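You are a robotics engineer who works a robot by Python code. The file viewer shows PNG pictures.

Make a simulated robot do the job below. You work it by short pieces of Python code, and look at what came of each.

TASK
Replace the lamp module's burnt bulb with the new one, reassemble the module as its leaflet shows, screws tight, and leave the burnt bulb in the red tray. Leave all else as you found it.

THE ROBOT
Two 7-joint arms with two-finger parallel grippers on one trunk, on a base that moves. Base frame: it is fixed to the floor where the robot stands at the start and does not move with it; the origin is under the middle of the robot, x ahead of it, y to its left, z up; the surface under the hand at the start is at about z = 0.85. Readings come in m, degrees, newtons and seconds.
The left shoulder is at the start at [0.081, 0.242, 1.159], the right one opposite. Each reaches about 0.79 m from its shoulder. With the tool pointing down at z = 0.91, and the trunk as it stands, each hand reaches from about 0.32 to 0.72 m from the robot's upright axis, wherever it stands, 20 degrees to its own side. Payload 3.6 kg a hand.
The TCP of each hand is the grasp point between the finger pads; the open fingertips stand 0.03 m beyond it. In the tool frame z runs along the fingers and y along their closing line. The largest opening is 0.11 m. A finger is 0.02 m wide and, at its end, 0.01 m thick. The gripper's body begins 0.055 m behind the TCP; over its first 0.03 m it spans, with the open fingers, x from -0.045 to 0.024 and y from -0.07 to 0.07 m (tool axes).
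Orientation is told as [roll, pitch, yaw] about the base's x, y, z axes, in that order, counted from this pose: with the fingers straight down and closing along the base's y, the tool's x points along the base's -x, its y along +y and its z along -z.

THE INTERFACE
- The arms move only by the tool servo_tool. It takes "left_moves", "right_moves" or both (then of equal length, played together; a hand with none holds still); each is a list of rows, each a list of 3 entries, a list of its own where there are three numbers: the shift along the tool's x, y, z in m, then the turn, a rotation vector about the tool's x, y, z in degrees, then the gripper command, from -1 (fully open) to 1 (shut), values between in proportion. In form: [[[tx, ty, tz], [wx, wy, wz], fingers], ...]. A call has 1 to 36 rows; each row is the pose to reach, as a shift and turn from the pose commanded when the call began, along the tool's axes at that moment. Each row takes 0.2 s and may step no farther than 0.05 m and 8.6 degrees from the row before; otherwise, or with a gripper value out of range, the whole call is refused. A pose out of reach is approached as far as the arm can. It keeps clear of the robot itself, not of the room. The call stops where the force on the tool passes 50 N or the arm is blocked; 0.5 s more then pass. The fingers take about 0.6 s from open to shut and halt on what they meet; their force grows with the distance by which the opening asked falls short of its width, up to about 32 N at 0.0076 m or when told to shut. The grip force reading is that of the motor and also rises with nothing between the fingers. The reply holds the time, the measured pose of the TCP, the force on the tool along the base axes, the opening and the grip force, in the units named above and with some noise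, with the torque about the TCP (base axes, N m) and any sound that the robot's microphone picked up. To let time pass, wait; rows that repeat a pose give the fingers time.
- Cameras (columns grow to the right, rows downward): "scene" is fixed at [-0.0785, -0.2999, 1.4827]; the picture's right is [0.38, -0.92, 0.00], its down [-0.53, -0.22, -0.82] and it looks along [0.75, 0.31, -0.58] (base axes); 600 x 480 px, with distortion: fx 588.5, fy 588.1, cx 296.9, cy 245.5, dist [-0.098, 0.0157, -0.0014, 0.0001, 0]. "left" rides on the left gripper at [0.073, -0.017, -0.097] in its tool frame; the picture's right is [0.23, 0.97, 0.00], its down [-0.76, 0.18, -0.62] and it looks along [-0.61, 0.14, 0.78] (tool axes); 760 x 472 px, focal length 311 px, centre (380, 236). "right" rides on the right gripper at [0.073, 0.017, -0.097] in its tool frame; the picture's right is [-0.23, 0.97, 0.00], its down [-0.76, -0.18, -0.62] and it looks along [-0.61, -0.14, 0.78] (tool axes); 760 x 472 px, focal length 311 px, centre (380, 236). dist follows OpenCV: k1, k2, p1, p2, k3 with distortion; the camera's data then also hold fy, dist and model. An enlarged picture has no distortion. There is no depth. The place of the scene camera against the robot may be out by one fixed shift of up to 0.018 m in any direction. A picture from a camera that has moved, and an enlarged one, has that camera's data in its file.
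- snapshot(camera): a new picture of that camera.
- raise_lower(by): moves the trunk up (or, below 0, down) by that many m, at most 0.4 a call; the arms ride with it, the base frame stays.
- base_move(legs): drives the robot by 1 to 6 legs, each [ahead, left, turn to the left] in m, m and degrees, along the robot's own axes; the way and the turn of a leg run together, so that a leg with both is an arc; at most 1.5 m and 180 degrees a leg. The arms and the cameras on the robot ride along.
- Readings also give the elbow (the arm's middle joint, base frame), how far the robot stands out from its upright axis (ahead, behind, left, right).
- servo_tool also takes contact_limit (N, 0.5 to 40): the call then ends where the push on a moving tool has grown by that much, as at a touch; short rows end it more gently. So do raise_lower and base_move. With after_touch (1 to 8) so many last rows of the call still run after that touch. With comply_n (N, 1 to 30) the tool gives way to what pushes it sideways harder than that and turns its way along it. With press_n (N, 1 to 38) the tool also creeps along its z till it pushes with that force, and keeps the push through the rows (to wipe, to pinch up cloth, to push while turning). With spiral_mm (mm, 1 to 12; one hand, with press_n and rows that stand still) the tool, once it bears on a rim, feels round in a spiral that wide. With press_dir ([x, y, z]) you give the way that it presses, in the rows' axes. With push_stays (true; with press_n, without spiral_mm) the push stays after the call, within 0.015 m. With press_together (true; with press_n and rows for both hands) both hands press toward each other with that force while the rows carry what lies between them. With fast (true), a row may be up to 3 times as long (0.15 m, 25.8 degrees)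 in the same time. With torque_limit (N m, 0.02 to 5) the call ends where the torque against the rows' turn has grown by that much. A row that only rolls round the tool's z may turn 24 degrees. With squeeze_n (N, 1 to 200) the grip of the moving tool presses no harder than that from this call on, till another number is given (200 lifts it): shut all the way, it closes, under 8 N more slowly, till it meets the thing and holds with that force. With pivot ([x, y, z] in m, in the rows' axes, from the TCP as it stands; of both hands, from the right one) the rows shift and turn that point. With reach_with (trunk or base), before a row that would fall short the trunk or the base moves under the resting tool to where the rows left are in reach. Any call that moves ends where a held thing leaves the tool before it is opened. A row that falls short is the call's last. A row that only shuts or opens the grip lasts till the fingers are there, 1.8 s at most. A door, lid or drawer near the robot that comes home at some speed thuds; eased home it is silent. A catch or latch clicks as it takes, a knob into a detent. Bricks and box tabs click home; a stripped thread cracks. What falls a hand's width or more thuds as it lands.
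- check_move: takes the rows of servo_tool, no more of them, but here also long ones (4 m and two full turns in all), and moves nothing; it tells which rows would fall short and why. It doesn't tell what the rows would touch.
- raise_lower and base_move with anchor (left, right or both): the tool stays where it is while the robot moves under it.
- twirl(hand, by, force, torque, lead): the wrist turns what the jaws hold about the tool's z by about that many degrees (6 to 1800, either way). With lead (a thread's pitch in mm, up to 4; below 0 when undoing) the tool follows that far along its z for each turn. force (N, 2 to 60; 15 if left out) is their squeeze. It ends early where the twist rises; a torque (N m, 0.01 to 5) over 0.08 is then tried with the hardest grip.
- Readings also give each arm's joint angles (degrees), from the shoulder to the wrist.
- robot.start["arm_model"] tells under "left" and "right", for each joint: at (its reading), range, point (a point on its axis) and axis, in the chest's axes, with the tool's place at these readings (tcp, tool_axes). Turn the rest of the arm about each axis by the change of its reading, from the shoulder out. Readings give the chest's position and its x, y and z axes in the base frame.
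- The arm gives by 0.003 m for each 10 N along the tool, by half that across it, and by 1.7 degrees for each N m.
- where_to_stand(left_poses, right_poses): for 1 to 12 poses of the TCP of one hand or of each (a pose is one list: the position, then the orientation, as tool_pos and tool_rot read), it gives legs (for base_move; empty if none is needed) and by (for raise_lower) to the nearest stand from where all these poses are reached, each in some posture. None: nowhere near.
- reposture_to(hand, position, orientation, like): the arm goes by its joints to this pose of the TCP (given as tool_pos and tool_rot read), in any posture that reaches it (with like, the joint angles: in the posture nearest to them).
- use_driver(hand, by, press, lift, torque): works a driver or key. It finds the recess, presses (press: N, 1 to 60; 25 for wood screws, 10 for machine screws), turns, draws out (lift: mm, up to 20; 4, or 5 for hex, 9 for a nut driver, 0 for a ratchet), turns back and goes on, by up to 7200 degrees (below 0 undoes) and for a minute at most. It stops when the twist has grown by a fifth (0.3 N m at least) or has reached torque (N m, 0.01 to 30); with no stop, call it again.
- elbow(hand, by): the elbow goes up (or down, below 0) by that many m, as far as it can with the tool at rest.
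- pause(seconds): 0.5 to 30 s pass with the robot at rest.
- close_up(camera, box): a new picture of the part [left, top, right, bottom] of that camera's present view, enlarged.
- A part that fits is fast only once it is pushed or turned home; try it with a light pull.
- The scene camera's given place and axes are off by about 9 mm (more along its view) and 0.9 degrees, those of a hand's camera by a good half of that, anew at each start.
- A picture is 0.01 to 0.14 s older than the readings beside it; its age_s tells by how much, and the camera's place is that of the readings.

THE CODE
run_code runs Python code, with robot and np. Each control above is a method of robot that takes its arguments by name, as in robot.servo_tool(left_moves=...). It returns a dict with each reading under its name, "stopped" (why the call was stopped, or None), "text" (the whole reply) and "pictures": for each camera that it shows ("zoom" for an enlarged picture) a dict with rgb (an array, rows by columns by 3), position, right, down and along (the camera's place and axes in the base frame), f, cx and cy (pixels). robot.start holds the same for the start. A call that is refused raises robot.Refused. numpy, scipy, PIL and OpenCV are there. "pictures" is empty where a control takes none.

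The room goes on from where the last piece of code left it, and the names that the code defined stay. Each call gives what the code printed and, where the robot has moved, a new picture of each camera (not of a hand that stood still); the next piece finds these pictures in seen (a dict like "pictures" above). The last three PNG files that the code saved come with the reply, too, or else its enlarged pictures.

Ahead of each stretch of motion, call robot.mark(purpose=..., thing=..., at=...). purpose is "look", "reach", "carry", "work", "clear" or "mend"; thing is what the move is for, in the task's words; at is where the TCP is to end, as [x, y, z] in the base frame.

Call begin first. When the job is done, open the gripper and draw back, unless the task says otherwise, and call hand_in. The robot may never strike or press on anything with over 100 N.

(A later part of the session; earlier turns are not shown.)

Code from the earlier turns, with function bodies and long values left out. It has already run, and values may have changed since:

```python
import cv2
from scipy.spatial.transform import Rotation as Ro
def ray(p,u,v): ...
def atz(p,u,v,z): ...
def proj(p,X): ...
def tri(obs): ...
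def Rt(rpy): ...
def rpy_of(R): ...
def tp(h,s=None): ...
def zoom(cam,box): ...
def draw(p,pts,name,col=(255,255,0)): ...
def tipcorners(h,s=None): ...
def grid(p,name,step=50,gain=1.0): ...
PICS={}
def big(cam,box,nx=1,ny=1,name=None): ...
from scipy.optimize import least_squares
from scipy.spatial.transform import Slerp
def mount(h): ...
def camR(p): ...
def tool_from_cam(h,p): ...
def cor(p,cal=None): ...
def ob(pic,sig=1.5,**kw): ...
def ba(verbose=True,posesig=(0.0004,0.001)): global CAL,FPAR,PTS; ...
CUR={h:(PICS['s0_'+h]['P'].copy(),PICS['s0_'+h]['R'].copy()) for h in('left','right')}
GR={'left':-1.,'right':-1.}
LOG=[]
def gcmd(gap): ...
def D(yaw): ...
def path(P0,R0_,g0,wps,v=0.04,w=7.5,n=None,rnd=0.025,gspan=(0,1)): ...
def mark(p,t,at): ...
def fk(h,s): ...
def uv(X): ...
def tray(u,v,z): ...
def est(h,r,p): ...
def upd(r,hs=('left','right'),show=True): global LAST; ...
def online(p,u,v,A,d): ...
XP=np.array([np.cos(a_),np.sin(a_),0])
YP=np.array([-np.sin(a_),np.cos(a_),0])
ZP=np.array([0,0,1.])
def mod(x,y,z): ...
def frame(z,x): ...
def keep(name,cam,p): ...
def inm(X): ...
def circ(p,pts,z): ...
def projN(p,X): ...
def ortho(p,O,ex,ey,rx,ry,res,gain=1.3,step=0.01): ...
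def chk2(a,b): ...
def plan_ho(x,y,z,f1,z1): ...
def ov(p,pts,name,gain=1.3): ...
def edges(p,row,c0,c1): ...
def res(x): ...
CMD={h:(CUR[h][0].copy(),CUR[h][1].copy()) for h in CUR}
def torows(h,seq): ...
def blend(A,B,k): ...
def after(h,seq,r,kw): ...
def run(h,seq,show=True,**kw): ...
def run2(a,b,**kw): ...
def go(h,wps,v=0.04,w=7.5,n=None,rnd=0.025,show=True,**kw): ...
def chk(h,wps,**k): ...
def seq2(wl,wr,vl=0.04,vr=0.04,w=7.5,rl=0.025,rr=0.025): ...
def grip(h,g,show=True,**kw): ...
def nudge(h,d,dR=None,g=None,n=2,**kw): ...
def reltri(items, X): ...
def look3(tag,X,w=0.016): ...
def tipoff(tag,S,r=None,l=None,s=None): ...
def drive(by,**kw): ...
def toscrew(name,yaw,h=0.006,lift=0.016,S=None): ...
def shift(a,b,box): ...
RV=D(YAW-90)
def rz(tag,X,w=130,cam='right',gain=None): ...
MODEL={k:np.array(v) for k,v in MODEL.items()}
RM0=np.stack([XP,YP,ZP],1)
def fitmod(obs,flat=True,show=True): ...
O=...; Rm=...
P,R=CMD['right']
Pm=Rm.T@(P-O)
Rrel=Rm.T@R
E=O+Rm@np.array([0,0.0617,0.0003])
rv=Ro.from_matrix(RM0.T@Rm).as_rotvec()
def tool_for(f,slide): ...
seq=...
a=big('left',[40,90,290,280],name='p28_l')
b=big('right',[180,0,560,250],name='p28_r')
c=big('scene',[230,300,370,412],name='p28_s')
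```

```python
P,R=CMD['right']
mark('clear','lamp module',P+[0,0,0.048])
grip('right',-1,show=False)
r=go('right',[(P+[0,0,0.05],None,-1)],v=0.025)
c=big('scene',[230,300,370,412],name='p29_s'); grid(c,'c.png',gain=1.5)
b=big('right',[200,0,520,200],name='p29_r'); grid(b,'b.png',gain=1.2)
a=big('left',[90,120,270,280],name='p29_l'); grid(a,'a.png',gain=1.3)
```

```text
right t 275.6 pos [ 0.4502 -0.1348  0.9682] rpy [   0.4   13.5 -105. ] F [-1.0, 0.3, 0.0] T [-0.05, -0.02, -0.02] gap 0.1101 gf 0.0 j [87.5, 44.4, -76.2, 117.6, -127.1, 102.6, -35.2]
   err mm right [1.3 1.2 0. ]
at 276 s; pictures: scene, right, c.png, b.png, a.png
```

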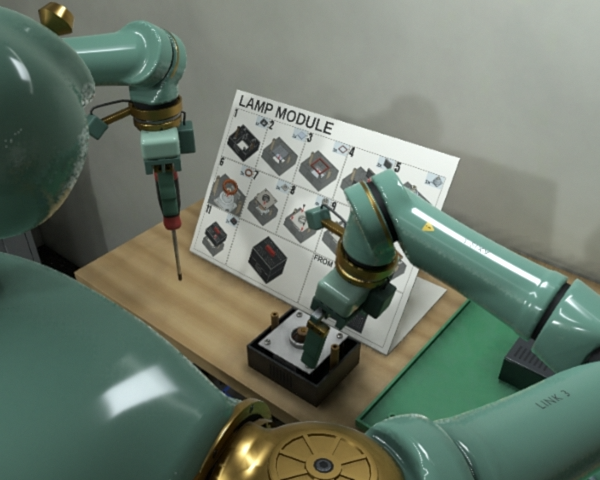

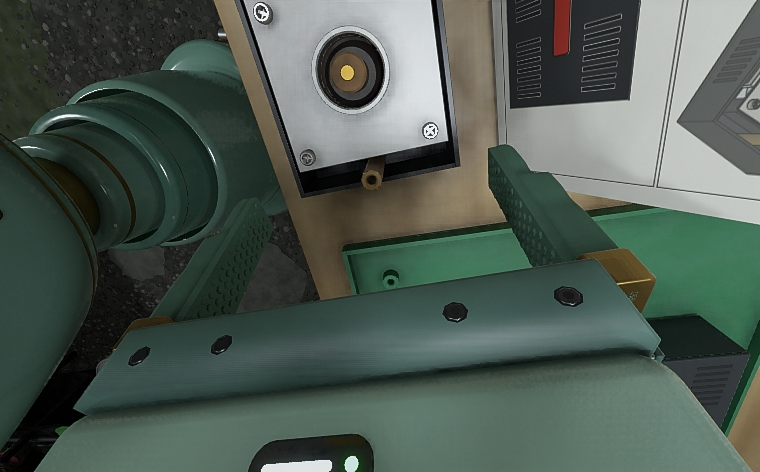

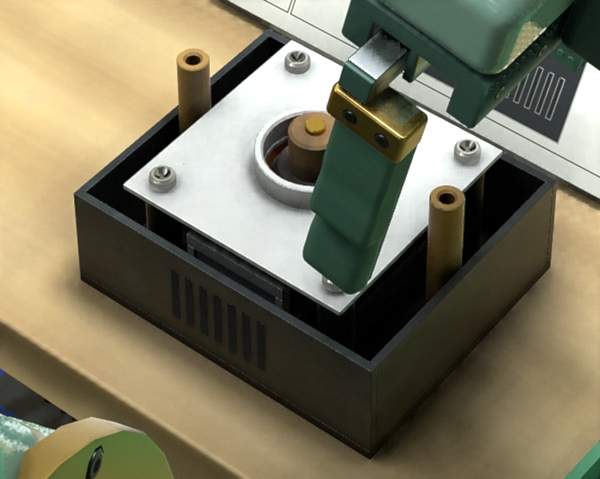

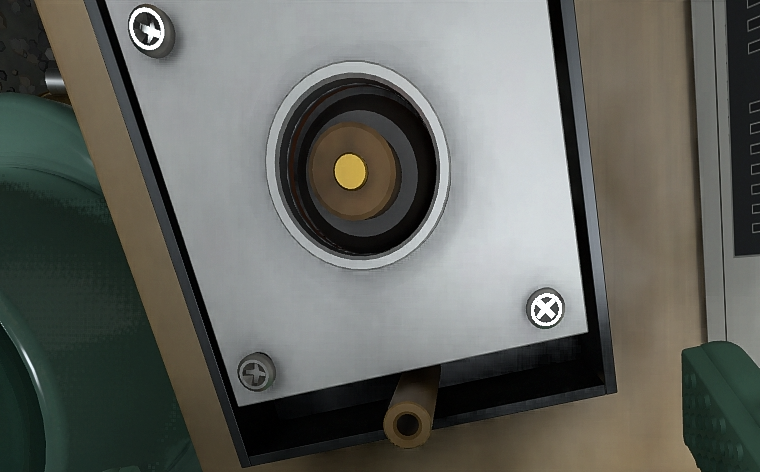

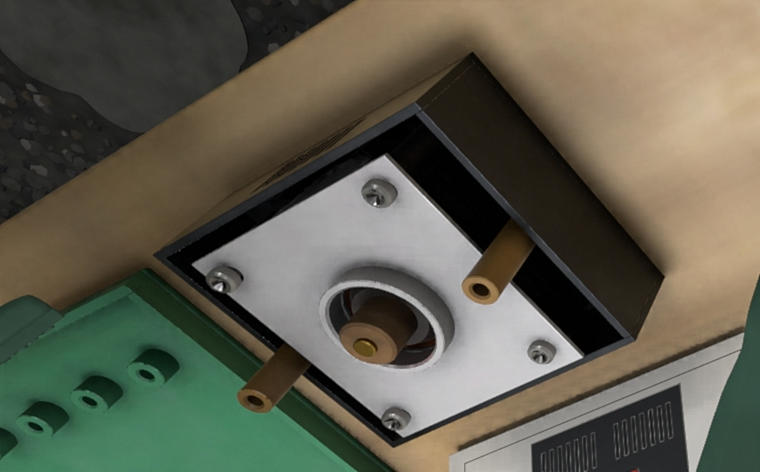

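```python
oS={'p29_s':dict(post_L=(193,59),post_R=(447,198),bulbtop=(316,126),pl_FL=(123,185),pl_FR=(340,311),pl_BR=(503,150),r_FL=(74,194),r_FR=(371,368),r_BR=(556,180))}
oR={'p29_r':dict(post_R=(408,425),bulbtop=(350,171),pl_FR=(239,406),pl_BR=(587,332),r_FR=(243,467),r_BR=(617,392))}
oL={'p29_l':dict(post_L=(480,290),post_R=(255,401),bulbtop=(365,348),pl_FL=(386,155),pl_BL=(585,356),r_FL=(416,103),r_FR=(153,254),r_BL=(635,340))}
for o in(oS,oR,oL): fitmod(o)
MO,MR=fitmod({**oS,**oR,**oL})
def M(k,dz=0): return MO+MR@(MODEL[k] if isinstance(k,str) else np.array(k))+[0,0,dz]
hov=M('s_FR',0.03+0.010)
P,R=CMD['right']
mark('reach','screw front right',hov)
r=go('right',[(hov+[0,0,0.024],RV,gcmd(0.02)),(hov,RV,gcmd(0.017))],v=0.012,rnd=0.008)
z=rz('e1',M('s_FR',0.0009),w=160)
```

```text
module [-0.0001 -0.      0.85  ] turn [0.   0.   0.14] rms mm 0.38
module [0.0004 0.0003 0.85  ] turn [0.   0.   0.16] rms mm 0.47
module [0.0013 0.0013 0.85  ] turn [0.   0.   0.04] rms mm 0.53
module [0.0008 0.0006 0.85  ] turn [ 0.    0.   -0.07] rms mm 0.71
right t 278.0 pos [ 0.4224 -0.1012  0.9435] rpy [  -0.1   -0.  -105.8] F [0.7, 0.3, 0.2] T [0.0, -0.01, 0.01] gap 0.018 gf 0.0 j [92.4, 32.3, -86.2, 115.7, -132.8, 113.1, -28.3]
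   err mm right [0.6 0.2 0.3]
e1 predicted pixel 383.3 238.9
at 278 s; pictures: scene, right, e1.png
```

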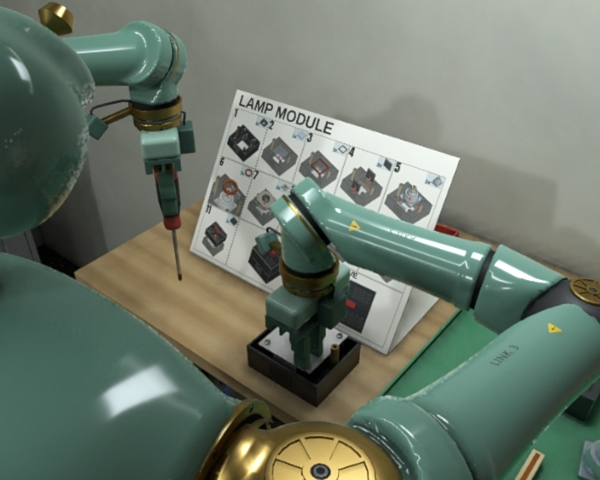

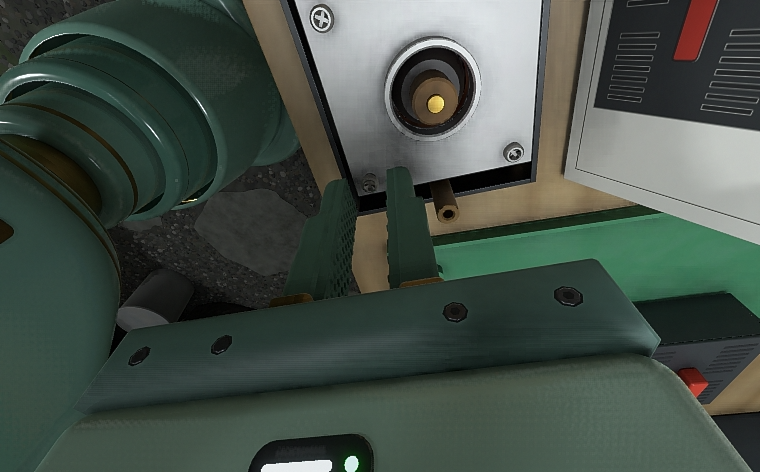

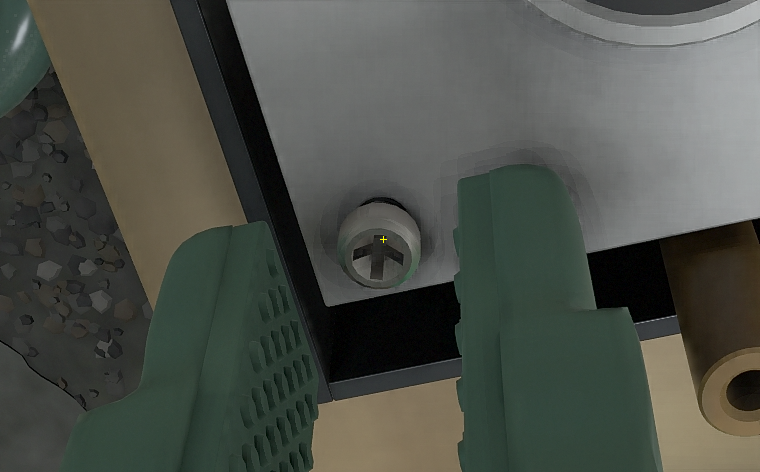

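```python
keep('p30_r','right',seen['right'])
q=cor(PICS['e1']); P,R=CUR['right']
print('plate corner',inm(atz(q,328,306,0.900)),inm(M('pl_FR')),' rim corner',inm(atz(q,319,402,0.892)),inm(M('r_FR')))
for z in(0.9035,0.9045,0.9055): X=atz(q,379,256,z); print(z,inm(X),R.T@(X-P))
b=big('right',[290,0,560,240],name='p30_r2'); grid(b,'b.png',gain=1.2)
a=big('left',[90,160,216,238],name='p30_l'); grid(a,'a.png',gain=1.3)
c=big('scene',[255,320,355,400],name='p30_s'); grid(c,'c.png',gain=1.3)
for sx,sy in((1,-1),(-1,-1),(1,1)): print(proj(q,P+R@[sx*0.0095,sy*0.009,0.0297]))
```

```text
plate corner [-0.044  -0.0443  0.9   ] [-0.044  -0.0444  0.9   ]  rim corner [-0.0507 -0.0622  0.892 ] [-0.0508 -0.061   0.892 ]
0.9035 [-0.0362 -0.0375  0.9035] [-0.0025 -0.0016  0.04  ]
0.9045 [-0.036  -0.037   0.9045] [-0.002  -0.0014  0.039 ]
0.9055 [-0.0358 -0.0364  0.9055] [-0.0015 -0.0012  0.038 ]
[273.3247 218.1057]
[324.5023 374.2026]
[451.3691 180.9633]
at 278 s; pictures: b.png, a.png, c.png
```

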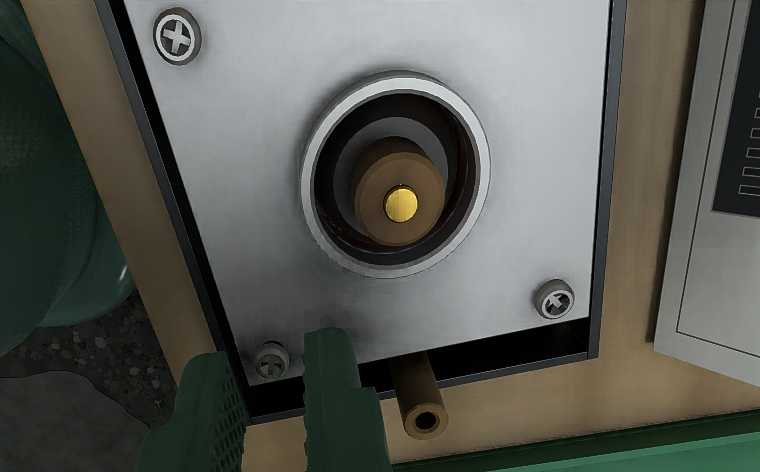

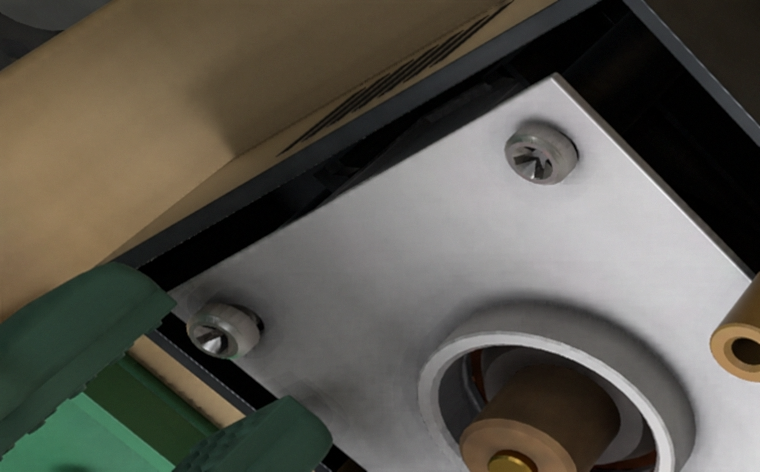

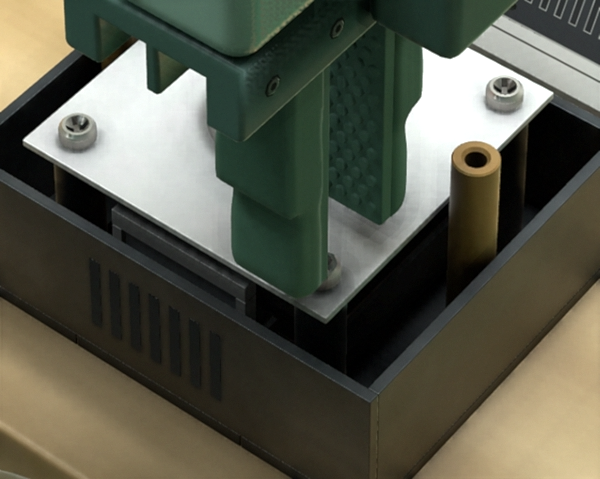

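```python
C=atz(q,328,306,0.900)
X,e=reltri([('e1',(328,306),(379,256)),('p30_l',(170,292),(213,331))],C); print(inm(X),inm(X)-inm(C),e,R.T@(X-P))
d=X-P; d[2]=0; d-= (R[:,2]-[0,0,-1])*0.04; d[2]=0
print(d)
Pc,Rc=CMD['right']
t=Pc+d; t[2]=0.9265+(Pc[2]-P[2])
mark('reach','screw front right',t+[0,0,0.0035])
r=run('right',path(Pc,Rc,GR['right'],[(Pc+d+[0,0,-0.006],RV,None),(t,RV,None)],v=0.0028,rnd=0.001),contact_limit=3)
z=rz('e2',X,w=160)
P,R=CUR['right']; Y=atz(cor(z),*proj(cor(z),X),X[2]); print(R.T@(X-P))
```

```text
[-0.0363 -0.0362  0.9068] [0.0077 0.0081 0.0068] [0.0007749647663418826, 0.0007749647663417874] [-0.0012 -0.0017  0.0367]
[-0.002  -0.0007  0.    ]
right t 280.1 pos [ 0.4189 -0.1014  0.9307] rpy [   0.     0.  -105.8] F [0.0, 0.6, 0.1] T [-0.01, 0.01, 0.0] gap 0.018 gf 0.0 j [90.9, 32.5, -87.1, 116.2, -134.1, 111.8, -27.3]
STOPPED: stopped in row 8 (right hand): the force on the tool changed by as much as was asked; the commanded pose now lies on the row's line, as far along as the tool got
  >> ["stopped in row 8 (right hand): the force on the tool changed by as much as was asked; the commanded pose now lies on the row's line, as far along as the tool got"]
e2 predicted pixel 380.6 239.5
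[-0.0002  0.0016  0.0239]
at 280 s; pictures: scene, right, e2.png
```

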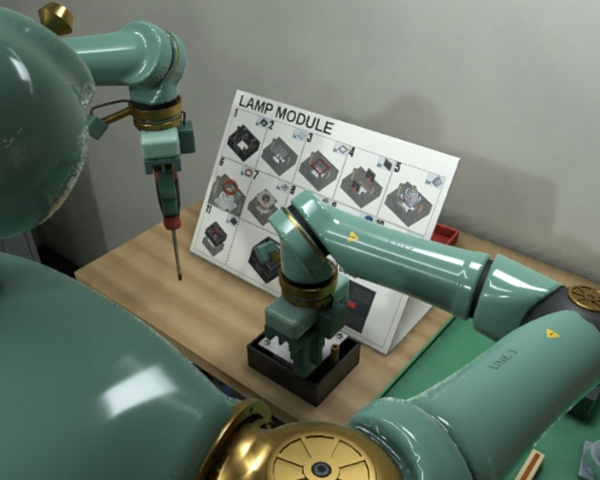

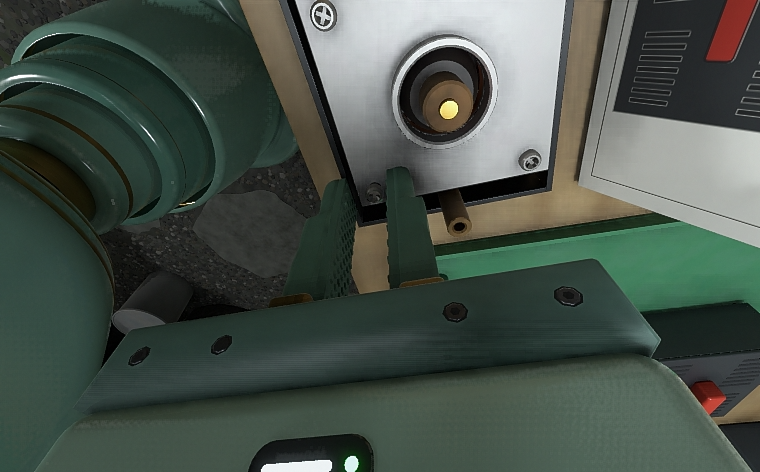

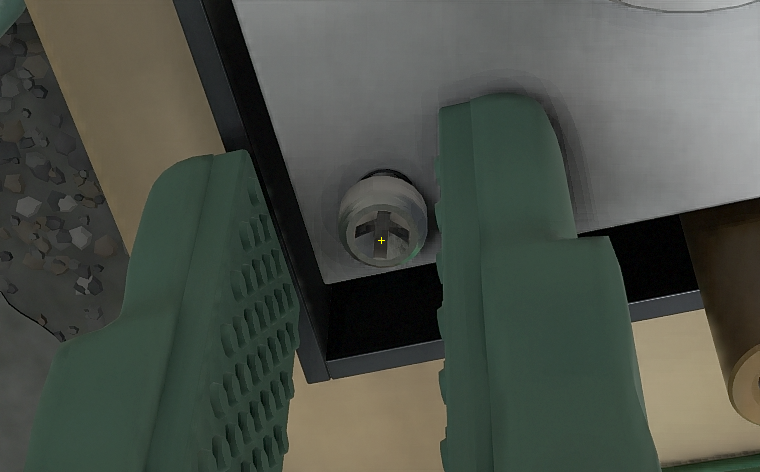

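```python
P,R=CUR['right']
r=nudge('right',0.0011*R[:,1]+[0,0,0.0005],g=gcmd(0.015),n=1)
def twirl(by,**kw):
    r=robot.twirl(hand='right',by=by,**kw); upd(r,('right',)); CMD['right']=(CUR['right'][0].copy(),CUR['right'][1].copy()); GR['right']=gcmd(r['right_finger_gap']) if r['right_grip_force']<2 else 1.0; return r
mark('work','screw front right',CUR['right'][0])
try:
    r=twirl(-1800,force=12,lead=-0.7)
except robot.Refused as e:
    print('refused',e)
```

```text
right t 281.0 pos [ 0.4204 -0.1027  0.9301] rpy [  -0.1    0.  -105.3] F [0.3, 0.5, 0.7] T [0.03, 0.02, 0.04] gap 0.0153 gf 0.0 j [91.0, 32.6, -87.2, 115.9, -133.9, 111.5, -28.0]
   err mm right [ 0.4 -1.1 -1.1]
right t 324.9 pos [ 0.4202 -0.1034  0.9373] rpy [ 0.9  0.3 34.9] F [-0.1, 0.4, -0.2] T [0.01, 0.0, -0.05] gap 0.0079 gf 20.6 j [114.2, 29.8, -112.2, 115.9, -108.4, 84.1, -156.6]
STOPPED: it has come off its thread and is still held
  >> ['fingers rolled: -680.0', 'strokes: 5', 'stopped: it has come off its thread and is still held']
at 325 s; pictures: scene, right
```

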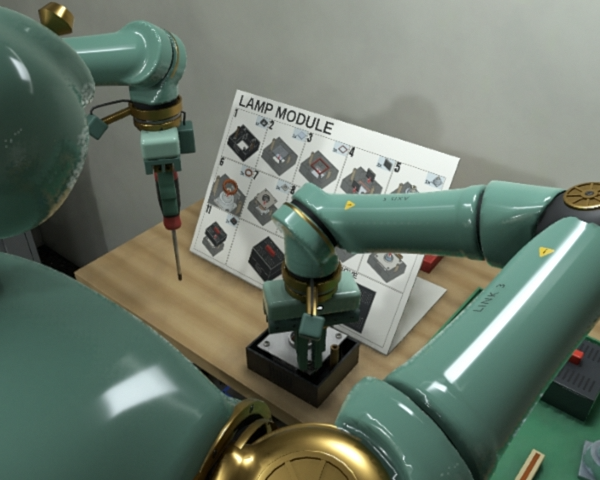

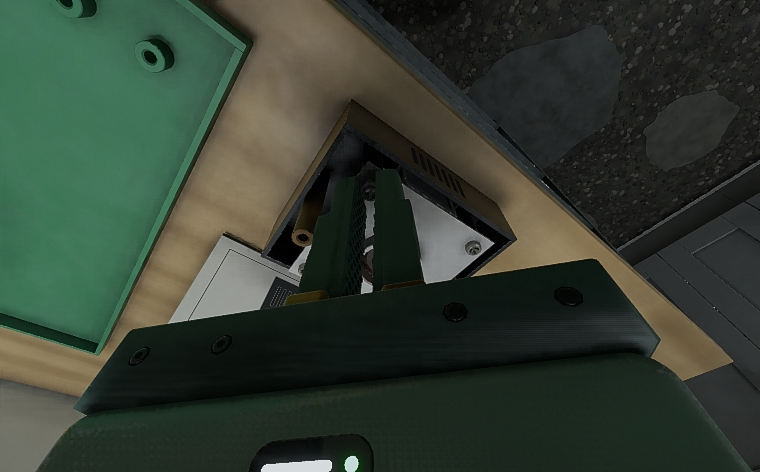

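```python
P,R=CUR['right']; X=P+R@[0,0,0.03]
z=rz('e3',X,w=126); z=rz('e3l',X,w=126,cam='left'); z=rz('e3s',X,w=100,cam='scene')
```

```text
e3 predicted pixel 380.4 238.2
e3l predicted pixel 380.9 239.7
e3s predicted pixel 300.0 241.3
at 325 s; pictures: e3.png, e3l.png, e3s.png
```

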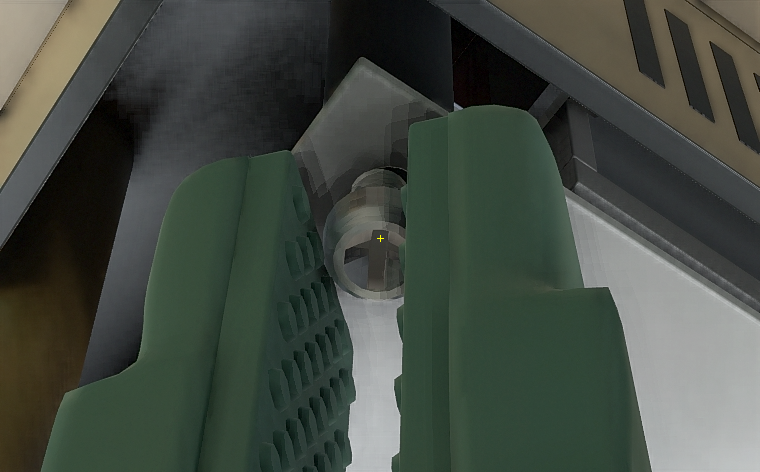

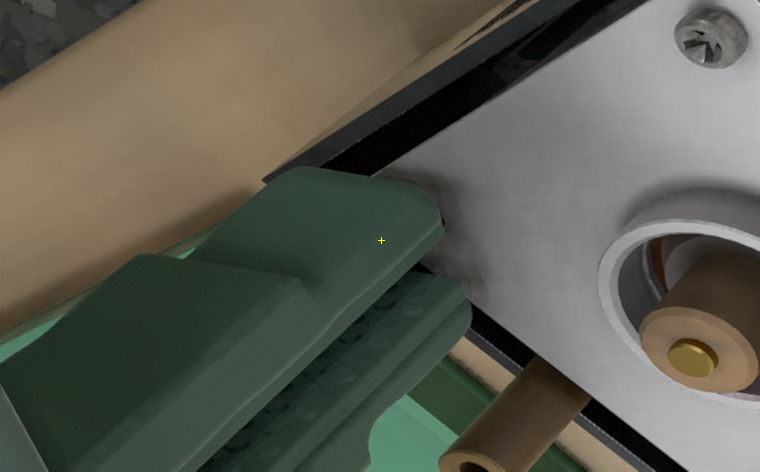

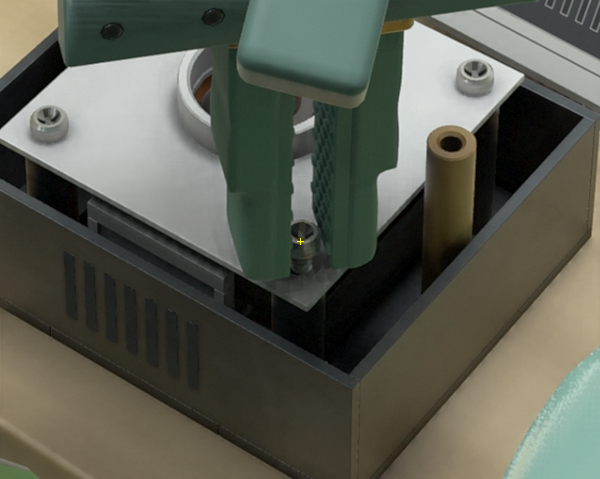

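```python
def intool(pic,u,v,z):
    p=PICS[pic]; o,d=ray(cor(p),u,v); o=p['R'].T@(o-p['P']); d=p['R'].T@d; return o+d*(z-o[2])/d[2]
X,e=tri([(cor(PICS['e3']),371,262),(cor(PICS['e3s']),303,232)]); print(R.T@(X-P),e)
for z in(0.025,0.026,0.027,0.028): print(intool('e3',371,262,z))
def carry_screw(S,yaw,h=0.011,zt=0.965):
    P,R=CMD['right']; R1=D(yaw); s_=Slerp([0,1],Ro.from_matrix([R,R1]))
    t=np.array(S)+[0,0,0.03+h]
    return [(np.array([P[0],P[1],max(zt,P[2])]),None,None),(np.array([t[0],t[1],zt])*0.85+0.15*np.array([P[0],P[1],zt]),s_(0.85).as_matrix(),None),(t+[0,0,0.015],R1,None),(t,R1,None)]
w=carry_screw(PTS['st1'],-50); c=chk('right',w,v=0.025); print(c)
if c.startswith('every'):
    mark('carry','screw front right',PTS['st1']+[0,0,0.031])
    r=go('right',w,v=0.025,rnd=0.012)
    z=rz('e4',PTS['st1'],w=126); z=rz('e4s',PTS['st1'],w=100,cam='scene')
```

```text
[-0.001  -0.0009  0.0282] [4.6398451464948405e-05, 4.639845146498396e-05]
[ 0.0009 -0.0004  0.025 ]
[ 0.0003 -0.0006  0.026 ]
[-0.0003 -0.0008  0.027 ]
[-0.0008 -0.0009  0.028 ]
every row is in reach
right t 328.4 pos [ 0.4133 -0.2225  0.9046] rpy [  0.2  -0.1 -49.8] F [0.1, -0.2, 0.4] T [0.02, -0.04, 0.03] gap 0.0079 gf 21.1 j [108.2, 52.5, -112.9, 123.2, -120.5, 87.5, -85.5]
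   err mm right [-0.1  0.8  1.2]
e4 predicted pixel 384.5 239.4
e4s predicted pixel 301.0 238.2
at 328 s; pictures: scene, right, e4.png, e4s.png
```

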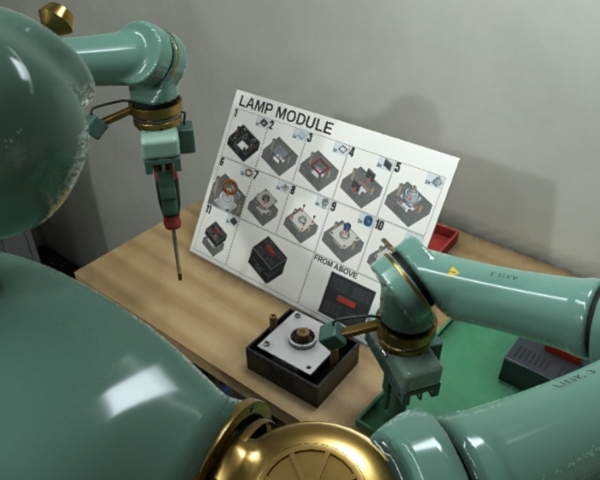

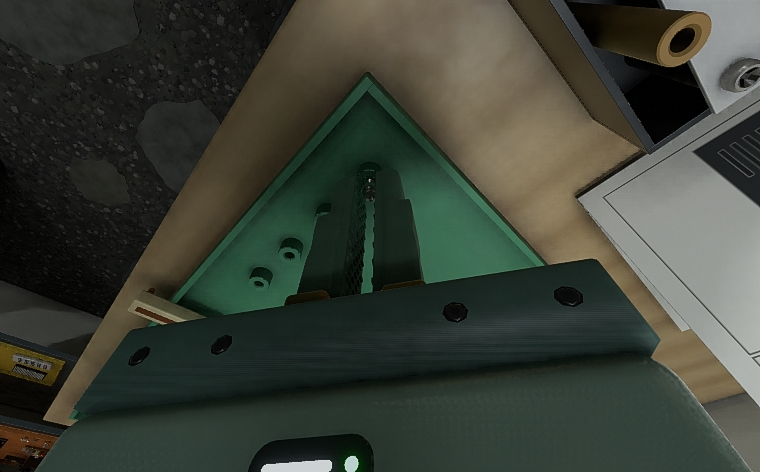

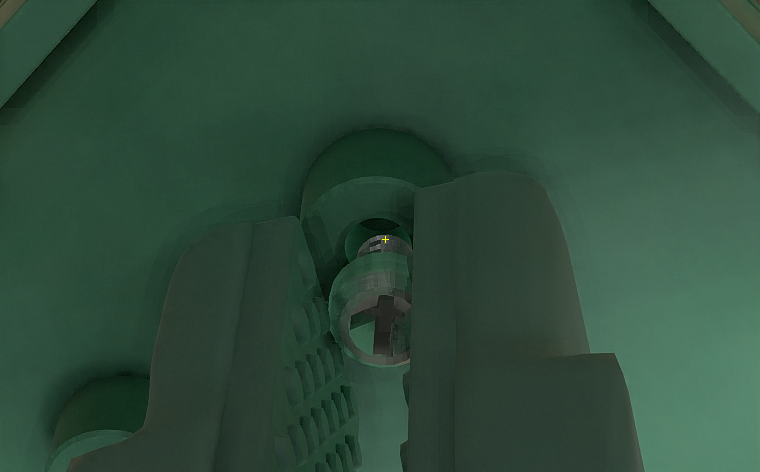

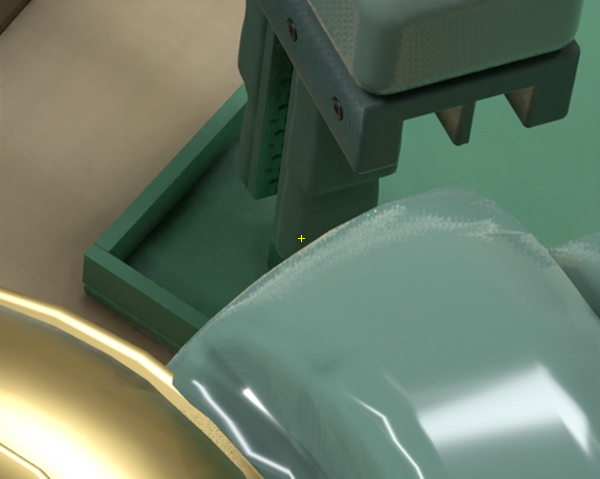

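```python
P,R=CUR['right']
hz=(R.T@(PTS['st1']-P))[2]; H=intool('e4',381,246,hz); print('hole',H)
for z in(0.026,0.027,0.028): print('head',intool('e4',381,329,z))
for z in(0.036,0.037,0.038,0.039,0.04): print('end',intool('e4',384,257,z))
```

```text
hole [-0.0011 -0.0011  0.0422]
head [ 0.0001 -0.0003  0.026 ]
head [-0.0004 -0.0005  0.027 ]
head [-0.001  -0.0006  0.028 ]
end [ 0.001  -0.0001  0.036 ]
end [ 0.0005 -0.0002  0.037 ]
end [-0.     -0.0004  0.038 ]
end [-0.0006 -0.0006  0.039 ]
end [-0.0011 -0.0007  0.04  ]
at 328 s; pictures: none, as the robot has not moved
```

```python
def sink(d,depth,lim=3,v=0.003,first=0.002):
    Pc,Rc=CMD['right']; d=np.array(d,float)
    return run('right',path(Pc,Rc,GR['right'],[(Pc+d+[0,0,-first],None,None),(Pc+d+[0,0,-depth],None,None)],v=v,rnd=0.0005),contact_limit=lim)
d=0.6*(R@[-0.0008,-0.0006,0]); d[2]=0
r=sink(d,0.015)
print('tips over stand',CUR['right'][0][2]-0.03-0.8624)
z=rz('e5',PTS['st1'],w=126)
```

```text
right t 329.5 pos [ 0.4141 -0.2227  0.9013] rpy [  0.1  -0.1 -49.9] F [0.6, -0.8, 0.6] T [0.0, -0.01, 0.02] gap 0.0079 gf 21.6 j [107.8, 52.4, -112.9, 122.8, -120.6, 87.2, -85.5]
STOPPED: stopped in row 3 (right hand): the force on the tool changed by as much as was asked; the commanded pose now lies on the row's line, as far along as the tool got
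  >> ["stopped in row 3 (right hand): the force on the tool changed by as much as was asked; the commanded pose now lies on the row's line, as far along as the tool got"]
tips over stand 0.008880591667303595
e5 predicted pixel 383.0 237.6
at 330 s; pictures: scene, e5.png
```

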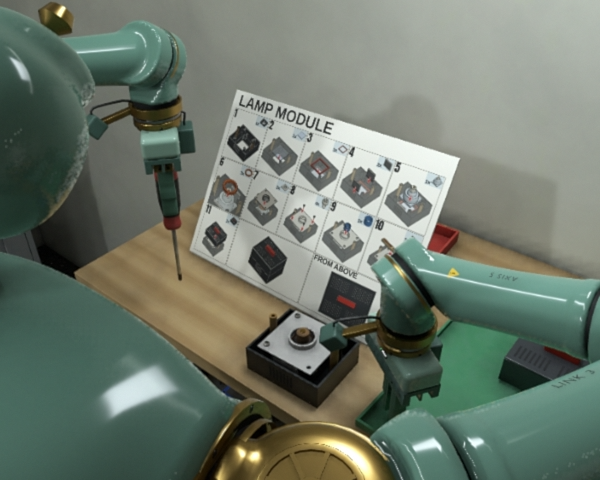

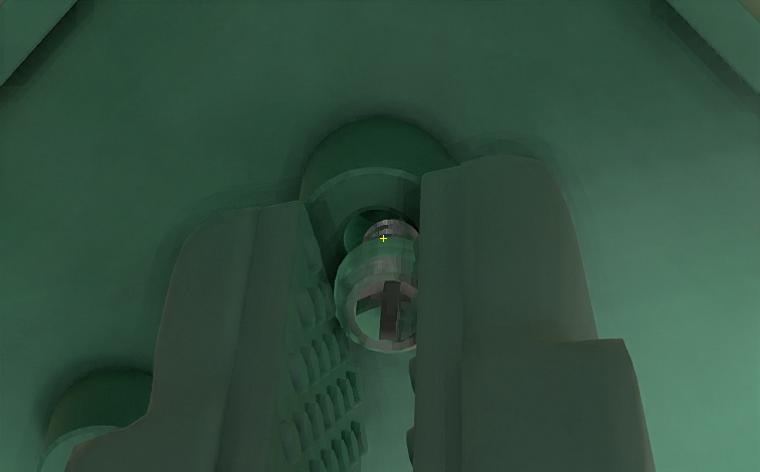

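```python
P,R=CUR['right']
hz=(R.T@(PTS['st1']-P))[2]; H=intool('e5',381,238,hz); E=intool('e5',391,242,hz); print(H,E)
d=R@(H-E); d[2]=0
r=sink(d,0.012,lim=5,v=0.0025,first=0.0005)
print('tips over stand',CUR['right'][0][2]-0.03-0.8624)
z=rz('e6',PTS['st1'],w=126)
```

```text
[ 0.0001 -0.0012  0.0388] [-0.0005 -0.0005  0.0388]
right t 331.3 pos [ 0.413  -0.2233  0.8941] rpy [  0.1  -0.  -49.9] F [0.6, 0.5, 1.4] T [0.0, 0.0, -0.01] gap 0.0079 gf 21.3 j [106.8, 52.4, -113.2, 122.7, -121.4, 86.5, -85.0]
STOPPED: stopped in row 6 (right hand): the force on the tool changed by as much as was asked; the commanded pose now lies on the row's line, as far along as the tool got
  >> ["stopped in row 6 (right hand): the force on the tool changed by as much as was asked; the commanded pose now lies on the row's line, as far along as the tool got"]
tips over stand 0.0017327193327774104
e6 predicted pixel 383.7 238.2
at 331 s; pictures: scene, right, e6.png
```

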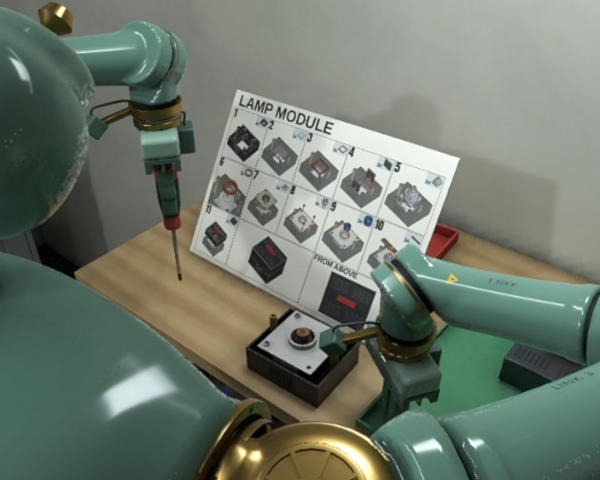

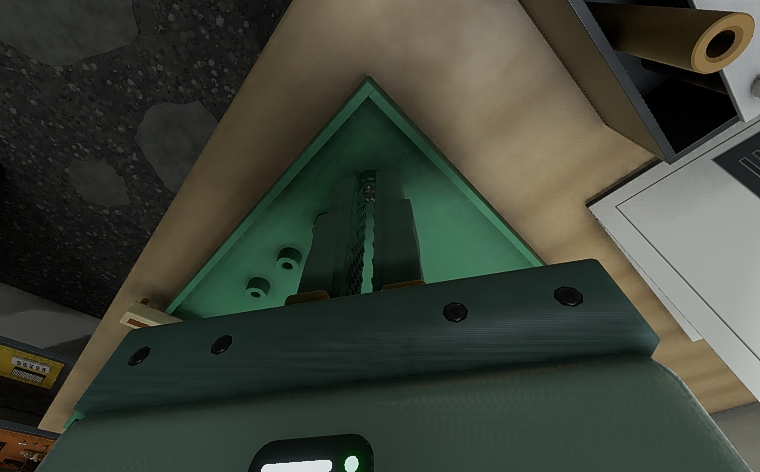

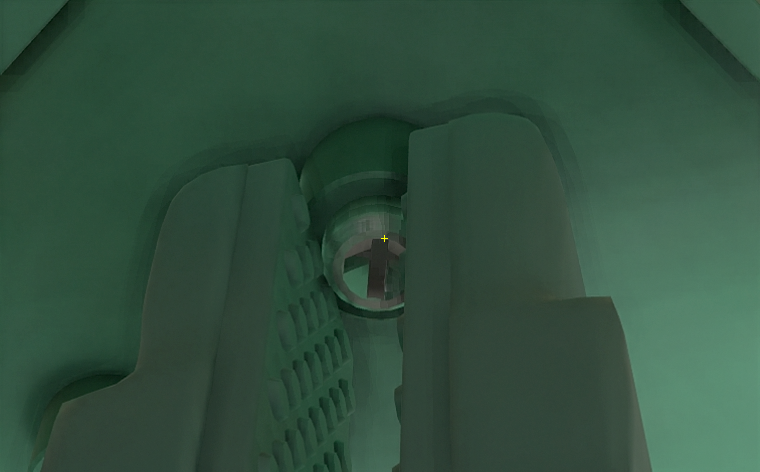

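```python
def track(ref,pts,cam,box,name,hw=16,sr=28,minsc=0.8):
    z=big(cam,box,name=name); A=PICS[ref]['rgb'].astype(np.float32); B=z['rgb'].astype(np.float32); out={}
    for k,(u,v) in pts.items():
        x0,y0=max(u-hw-sr,0),max(v-hw-sr,0)
        m=cv2.matchTemplate(B[y0:v+hw+sr+1,x0:u+hw+sr+1],A[v-hw:v+hw+1,u-hw:u+hw+1],cv2.TM_CCOEFF_NORMED); j,i=np.unravel_index(m.argmax(),m.shape)
        if m.max()>minsc and 0<i<m.shape[1]-1 and 0<j<m.shape[0]-1:
            f=lambda a,b,c:0.5*(a-c)/(a-2*b+c)
            out[k]=(x0+hw+i+f(*m[j,i-1:i+2]),y0+hw+j+f(*m[j-1:j+2,i]))
    return out
REFO,REFR=MO.copy(),MR.copy()
def remod(keys=None,useL=True):
    global MO,MR
    rows=[]
    srcs=[('p29_s',oS['p29_s'],'scene',[230,300,370,412])]+([('p29_l',oL['p29_l'],'left',[90,120,270,280])] if useL else [])
    for ref,pts,cam,box in srcs:
        pts={k:v for k,v in pts.items() if keys is None or k[:2] in keys}
        now=track(ref,pts,cam,box,'trk_'+cam,minsc=0.85); q=cor(PICS[ref])
        for k,uv_ in now.items():
            z=0.85+MODEL[k][2]; rows.append((MODEL[k],atz(q,*uv_,z)-atz(q,*pts[k],z),cam,k))
    def res(x): return np.concatenate([((REFR@(Ro.from_rotvec([0,0,x[2]]).apply(m)-m))[:2]+x[:2]-d[:2])*1e3 for m,d,_,_ in rows])
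    s=least_squares(res,np.zeros(3),x_scale=0.001,loss='soft_l1',f_scale=0.3)
    MO=REFO+[s.x[0],s.x[1],0]; MR=REFR@Ro.from_rotvec([0,0,s.x[2]]).as_matrix()
    print('module',inm(MO),'turn',round(np.degrees(Ro.from_matrix(RM0.T@MR).as_rotvec()[2]),2),'n',len(rows),'rms',np.sqrt((s.fun**2).mean()).round(2))
remod()
def leave_to(S,yaw,h=0.011,zt=0.965,gap=0.017):
    w=carry_screw(S,yaw,h,zt); return [(P_,R_,gcmd(gap)) for P_,R_,_ in w]
SH=0.9045
S=M('s_BR'); S[2]=SH
mark('clear','screw front right',CUR['right'][0]+[0,0,0.06])
grip('right',gcmd(0.017),show=False)
z=rz('e7',PTS['st1'],w=126)
w=leave_to(S,-105.5,h=0.005); c=chk('right',w,v=0.025); print(c)
if c.startswith('every'):
    mark('reach','screw back right',w[-1][0])
    r=go('right',w,v=0.025,rnd=0.012)
    z=rz('e8',S,w=160)
```

```text
module [-0.0013  0.0004  0.85  ] turn 1.58 n 13 rms 0.61
e7 predicted pixel 384.0 239.0
every row is in reach
right t 334.9 pos [ 0.4895 -0.12    0.9395] rpy [  -0.2   -0.  -105.6] F [0.0, -0.9, -0.5] T [0.01, 0.02, 0.01] gap 0.0168 gf 0.2 j [104.3, 30.8, -100.8, 101.1, -117.3, 97.1, -34.3]
   err mm right [-0.6 -0.4  0. ]
e8 predicted pixel 380.7 237.9
at 335 s; pictures: scene, right, e7.png, e8.png
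```

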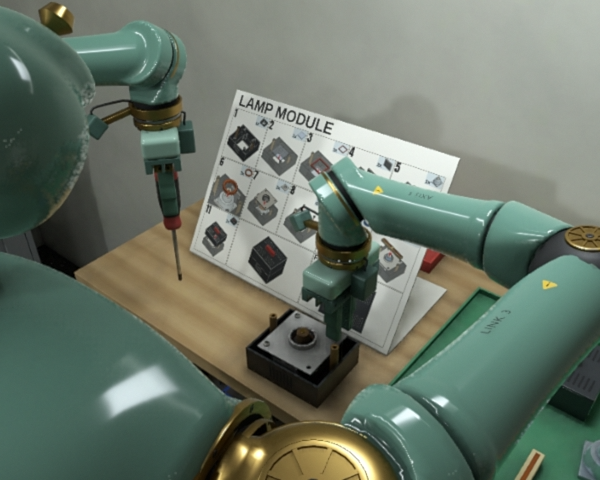

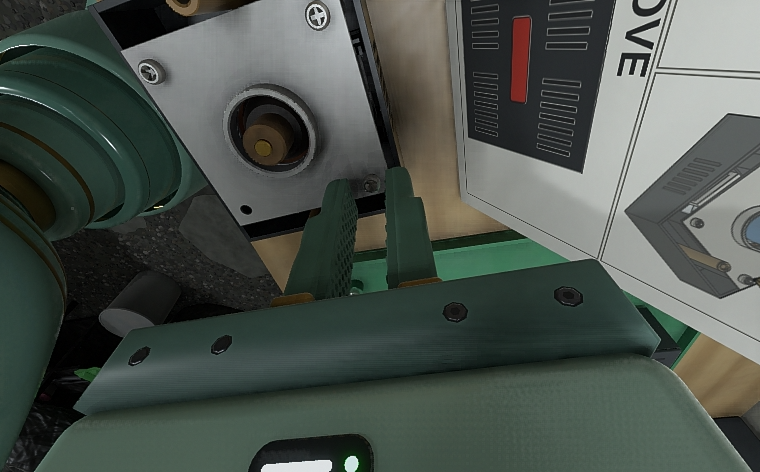

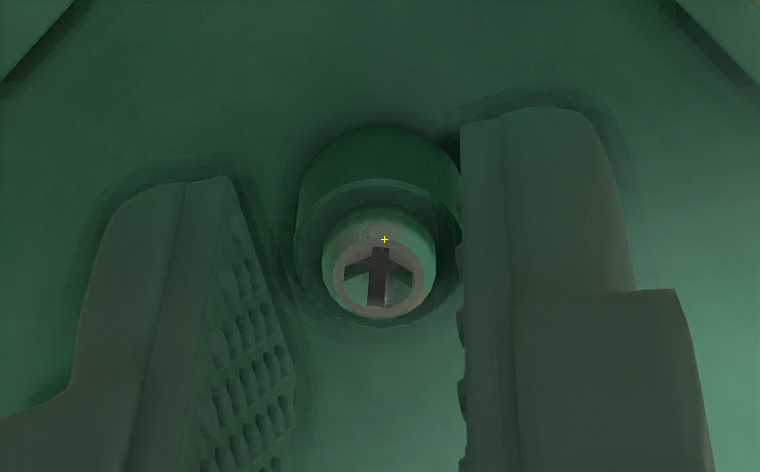

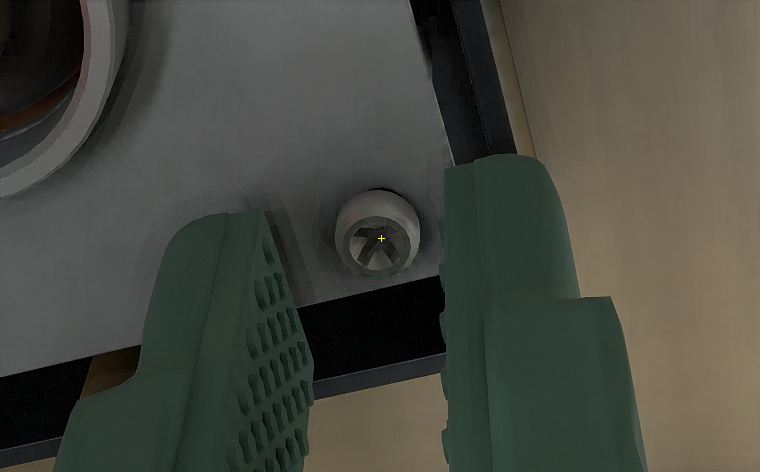

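```python
o,d_=ray(cor(PICS['p2_s_leaf']),568,59); t=(-0.086-(o-mod(0,0,0))@YP)/(d_@YP); print('leaflet top right',inm(o+t*d_))
def aim(pic,u,v,zw):
    P,R=CUR['right']; X=atz(cor(PICS[pic]),u,v,zw); tz=(zw-P[2])/R[2,2]; d=X-(P+R[:,2]*tz); d[2]=0; print('offset mm tool',(R.T@d*1e3).round(2)); return d
d=aim('e8',377,244,0.905)
mark('reach','screw back right',CUR['right'][0]+d-[0,0,0.009])
r=sink(0.6*d,0.012,lim=3,v=0.0028)
z=rz('e9',S,w=160)
```

```text
leaflet top right [ 0.2442 -0.086   1.1095]
offset mm tool [ 0.26  0.1  -0.  ]
right t 336.7 pos [ 0.4889 -0.1203  0.9299] rpy [  -0.1   -0.  -105.5] F [-0.3, -0.1, 2.4] T [-0.02, 0.01, 0.01] gap 0.0168 gf 0.2 j [103.2, 30.7, -101.2, 100.9, -118.0, 96.1, -33.8]
STOPPED: stopped in row 6 (right hand): the force on the tool changed by as much as was asked; the commanded pose now lies on the row's line, as far along as the tool got
  >> ["stopped in row 6 (right hand): the force on the tool changed by as much as was asked; the commanded pose now lies on the row's line, as far along as the tool got"]
e9 predicted pixel 381.9 238.4
at 337 s; pictures: scene, right, e9.png
```

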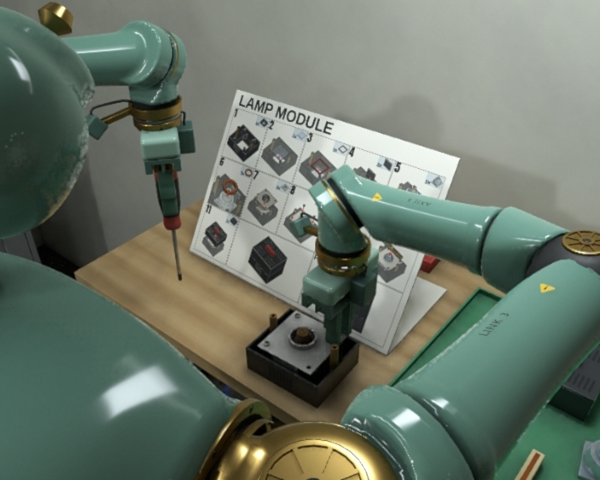

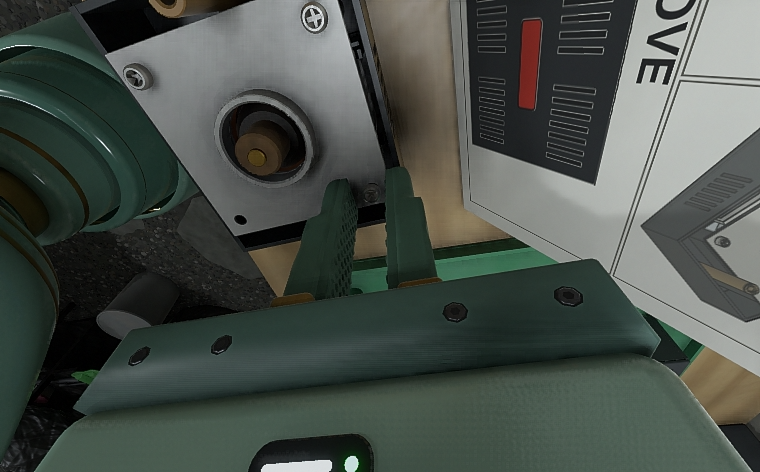

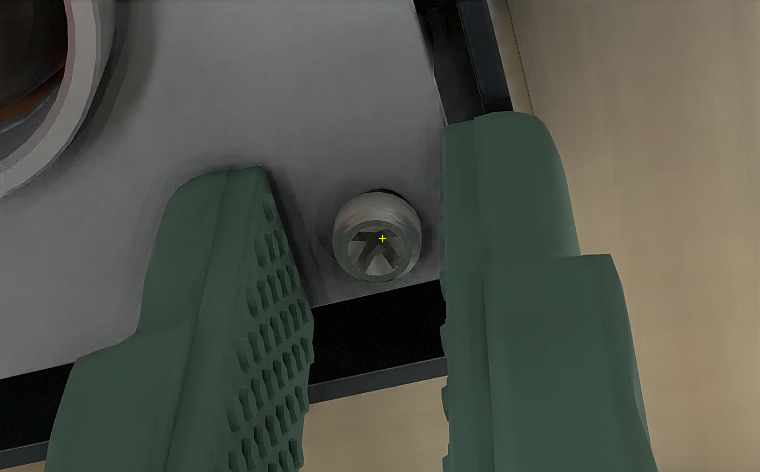

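```python
d=aim('e9',377,248,0.905)
mark('work','screw back right',CUR['right'][0])
r=twirl(-1800,force=12,lead=-0.7)
P,R=CUR['right']; X=P+R@[0,0,0.03]
z=rz('e10',X,w=126); z=rz('e10s',X,w=100,cam='scene')
```

```text
offset mm tool [ 0.41  0.37 -0.  ]
right t 404.9 pos [ 0.4881 -0.1189  0.9349] rpy [ 0.3  0.3 15.9] F [0.3, -0.5, 0.5] T [0.0, -0.01, -0.02] gap 0.0147 gf 0.1 j [114.1, 27.9, -114.6, 101.1, -104.1, 83.3, -151.2]
  >> ['fingers rolled: -1020.0', 'strokes: 7']
e10 predicted pixel 380.4 238.2
e10s predicted pixel 302.4 240.6
at 405 s; pictures: scene, right, e10.png, e10s.png
```

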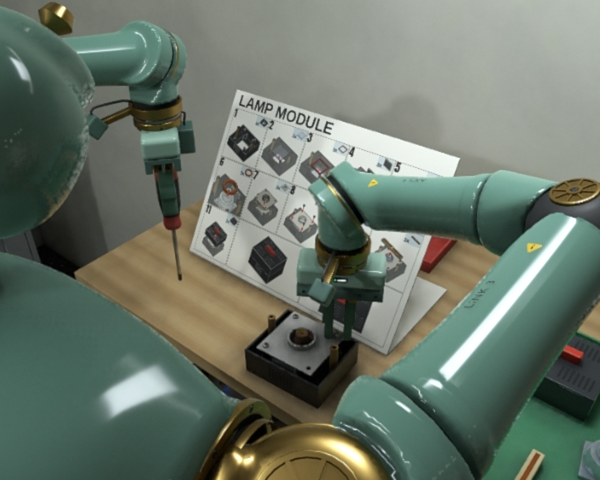

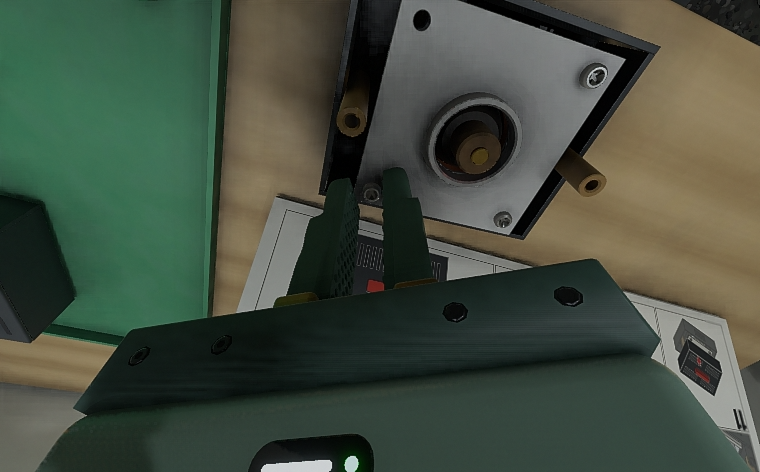

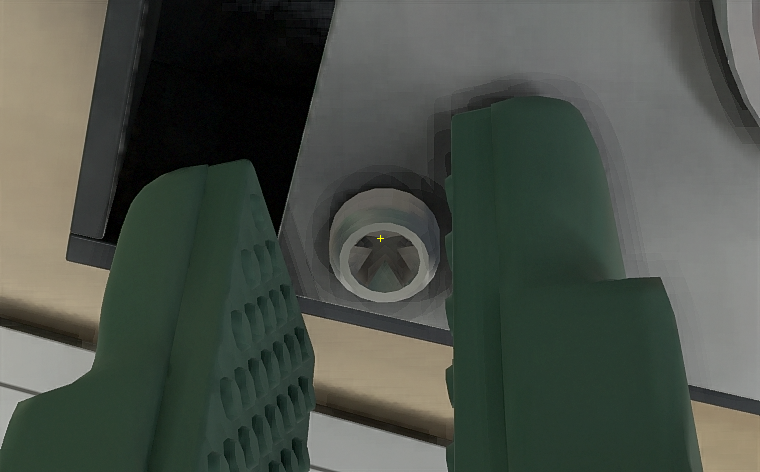

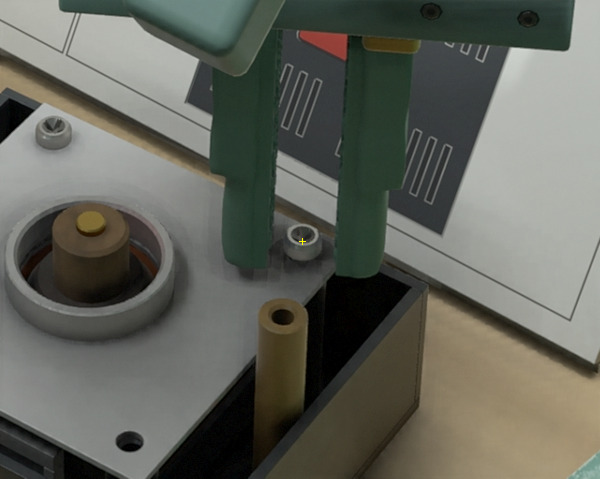

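```python
r=twirl(-900,force=12,lead=-0.7)
P,R=CUR['right']; X=P+R@[0,0,0.03]
z=rz('e10',X,w=126); z=rz('e10s',X,w=100,cam='scene')
```

```text
right t 420.0 pos [ 0.4873 -0.1169  0.9398] rpy [ 0.2  0.3 16. ] F [-0.1, -0.2, -0.9] T [0.01, -0.01, 0.01] gap 0.0077 gf 21.9 j [114.6, 27.6, -114.4, 101.2, -103.8, 83.9, -151.2]
STOPPED: it has come off its thread and is still held
  >> ['fingers rolled: -180.0', 'strokes: 2', 'stopped: it has come off its thread and is still held']
e10 predicted pixel 380.4 238.2
e10s predicted pixel 300.2 243.7
at 420 s; pictures: scene, right, e10.png, e10s.png
```

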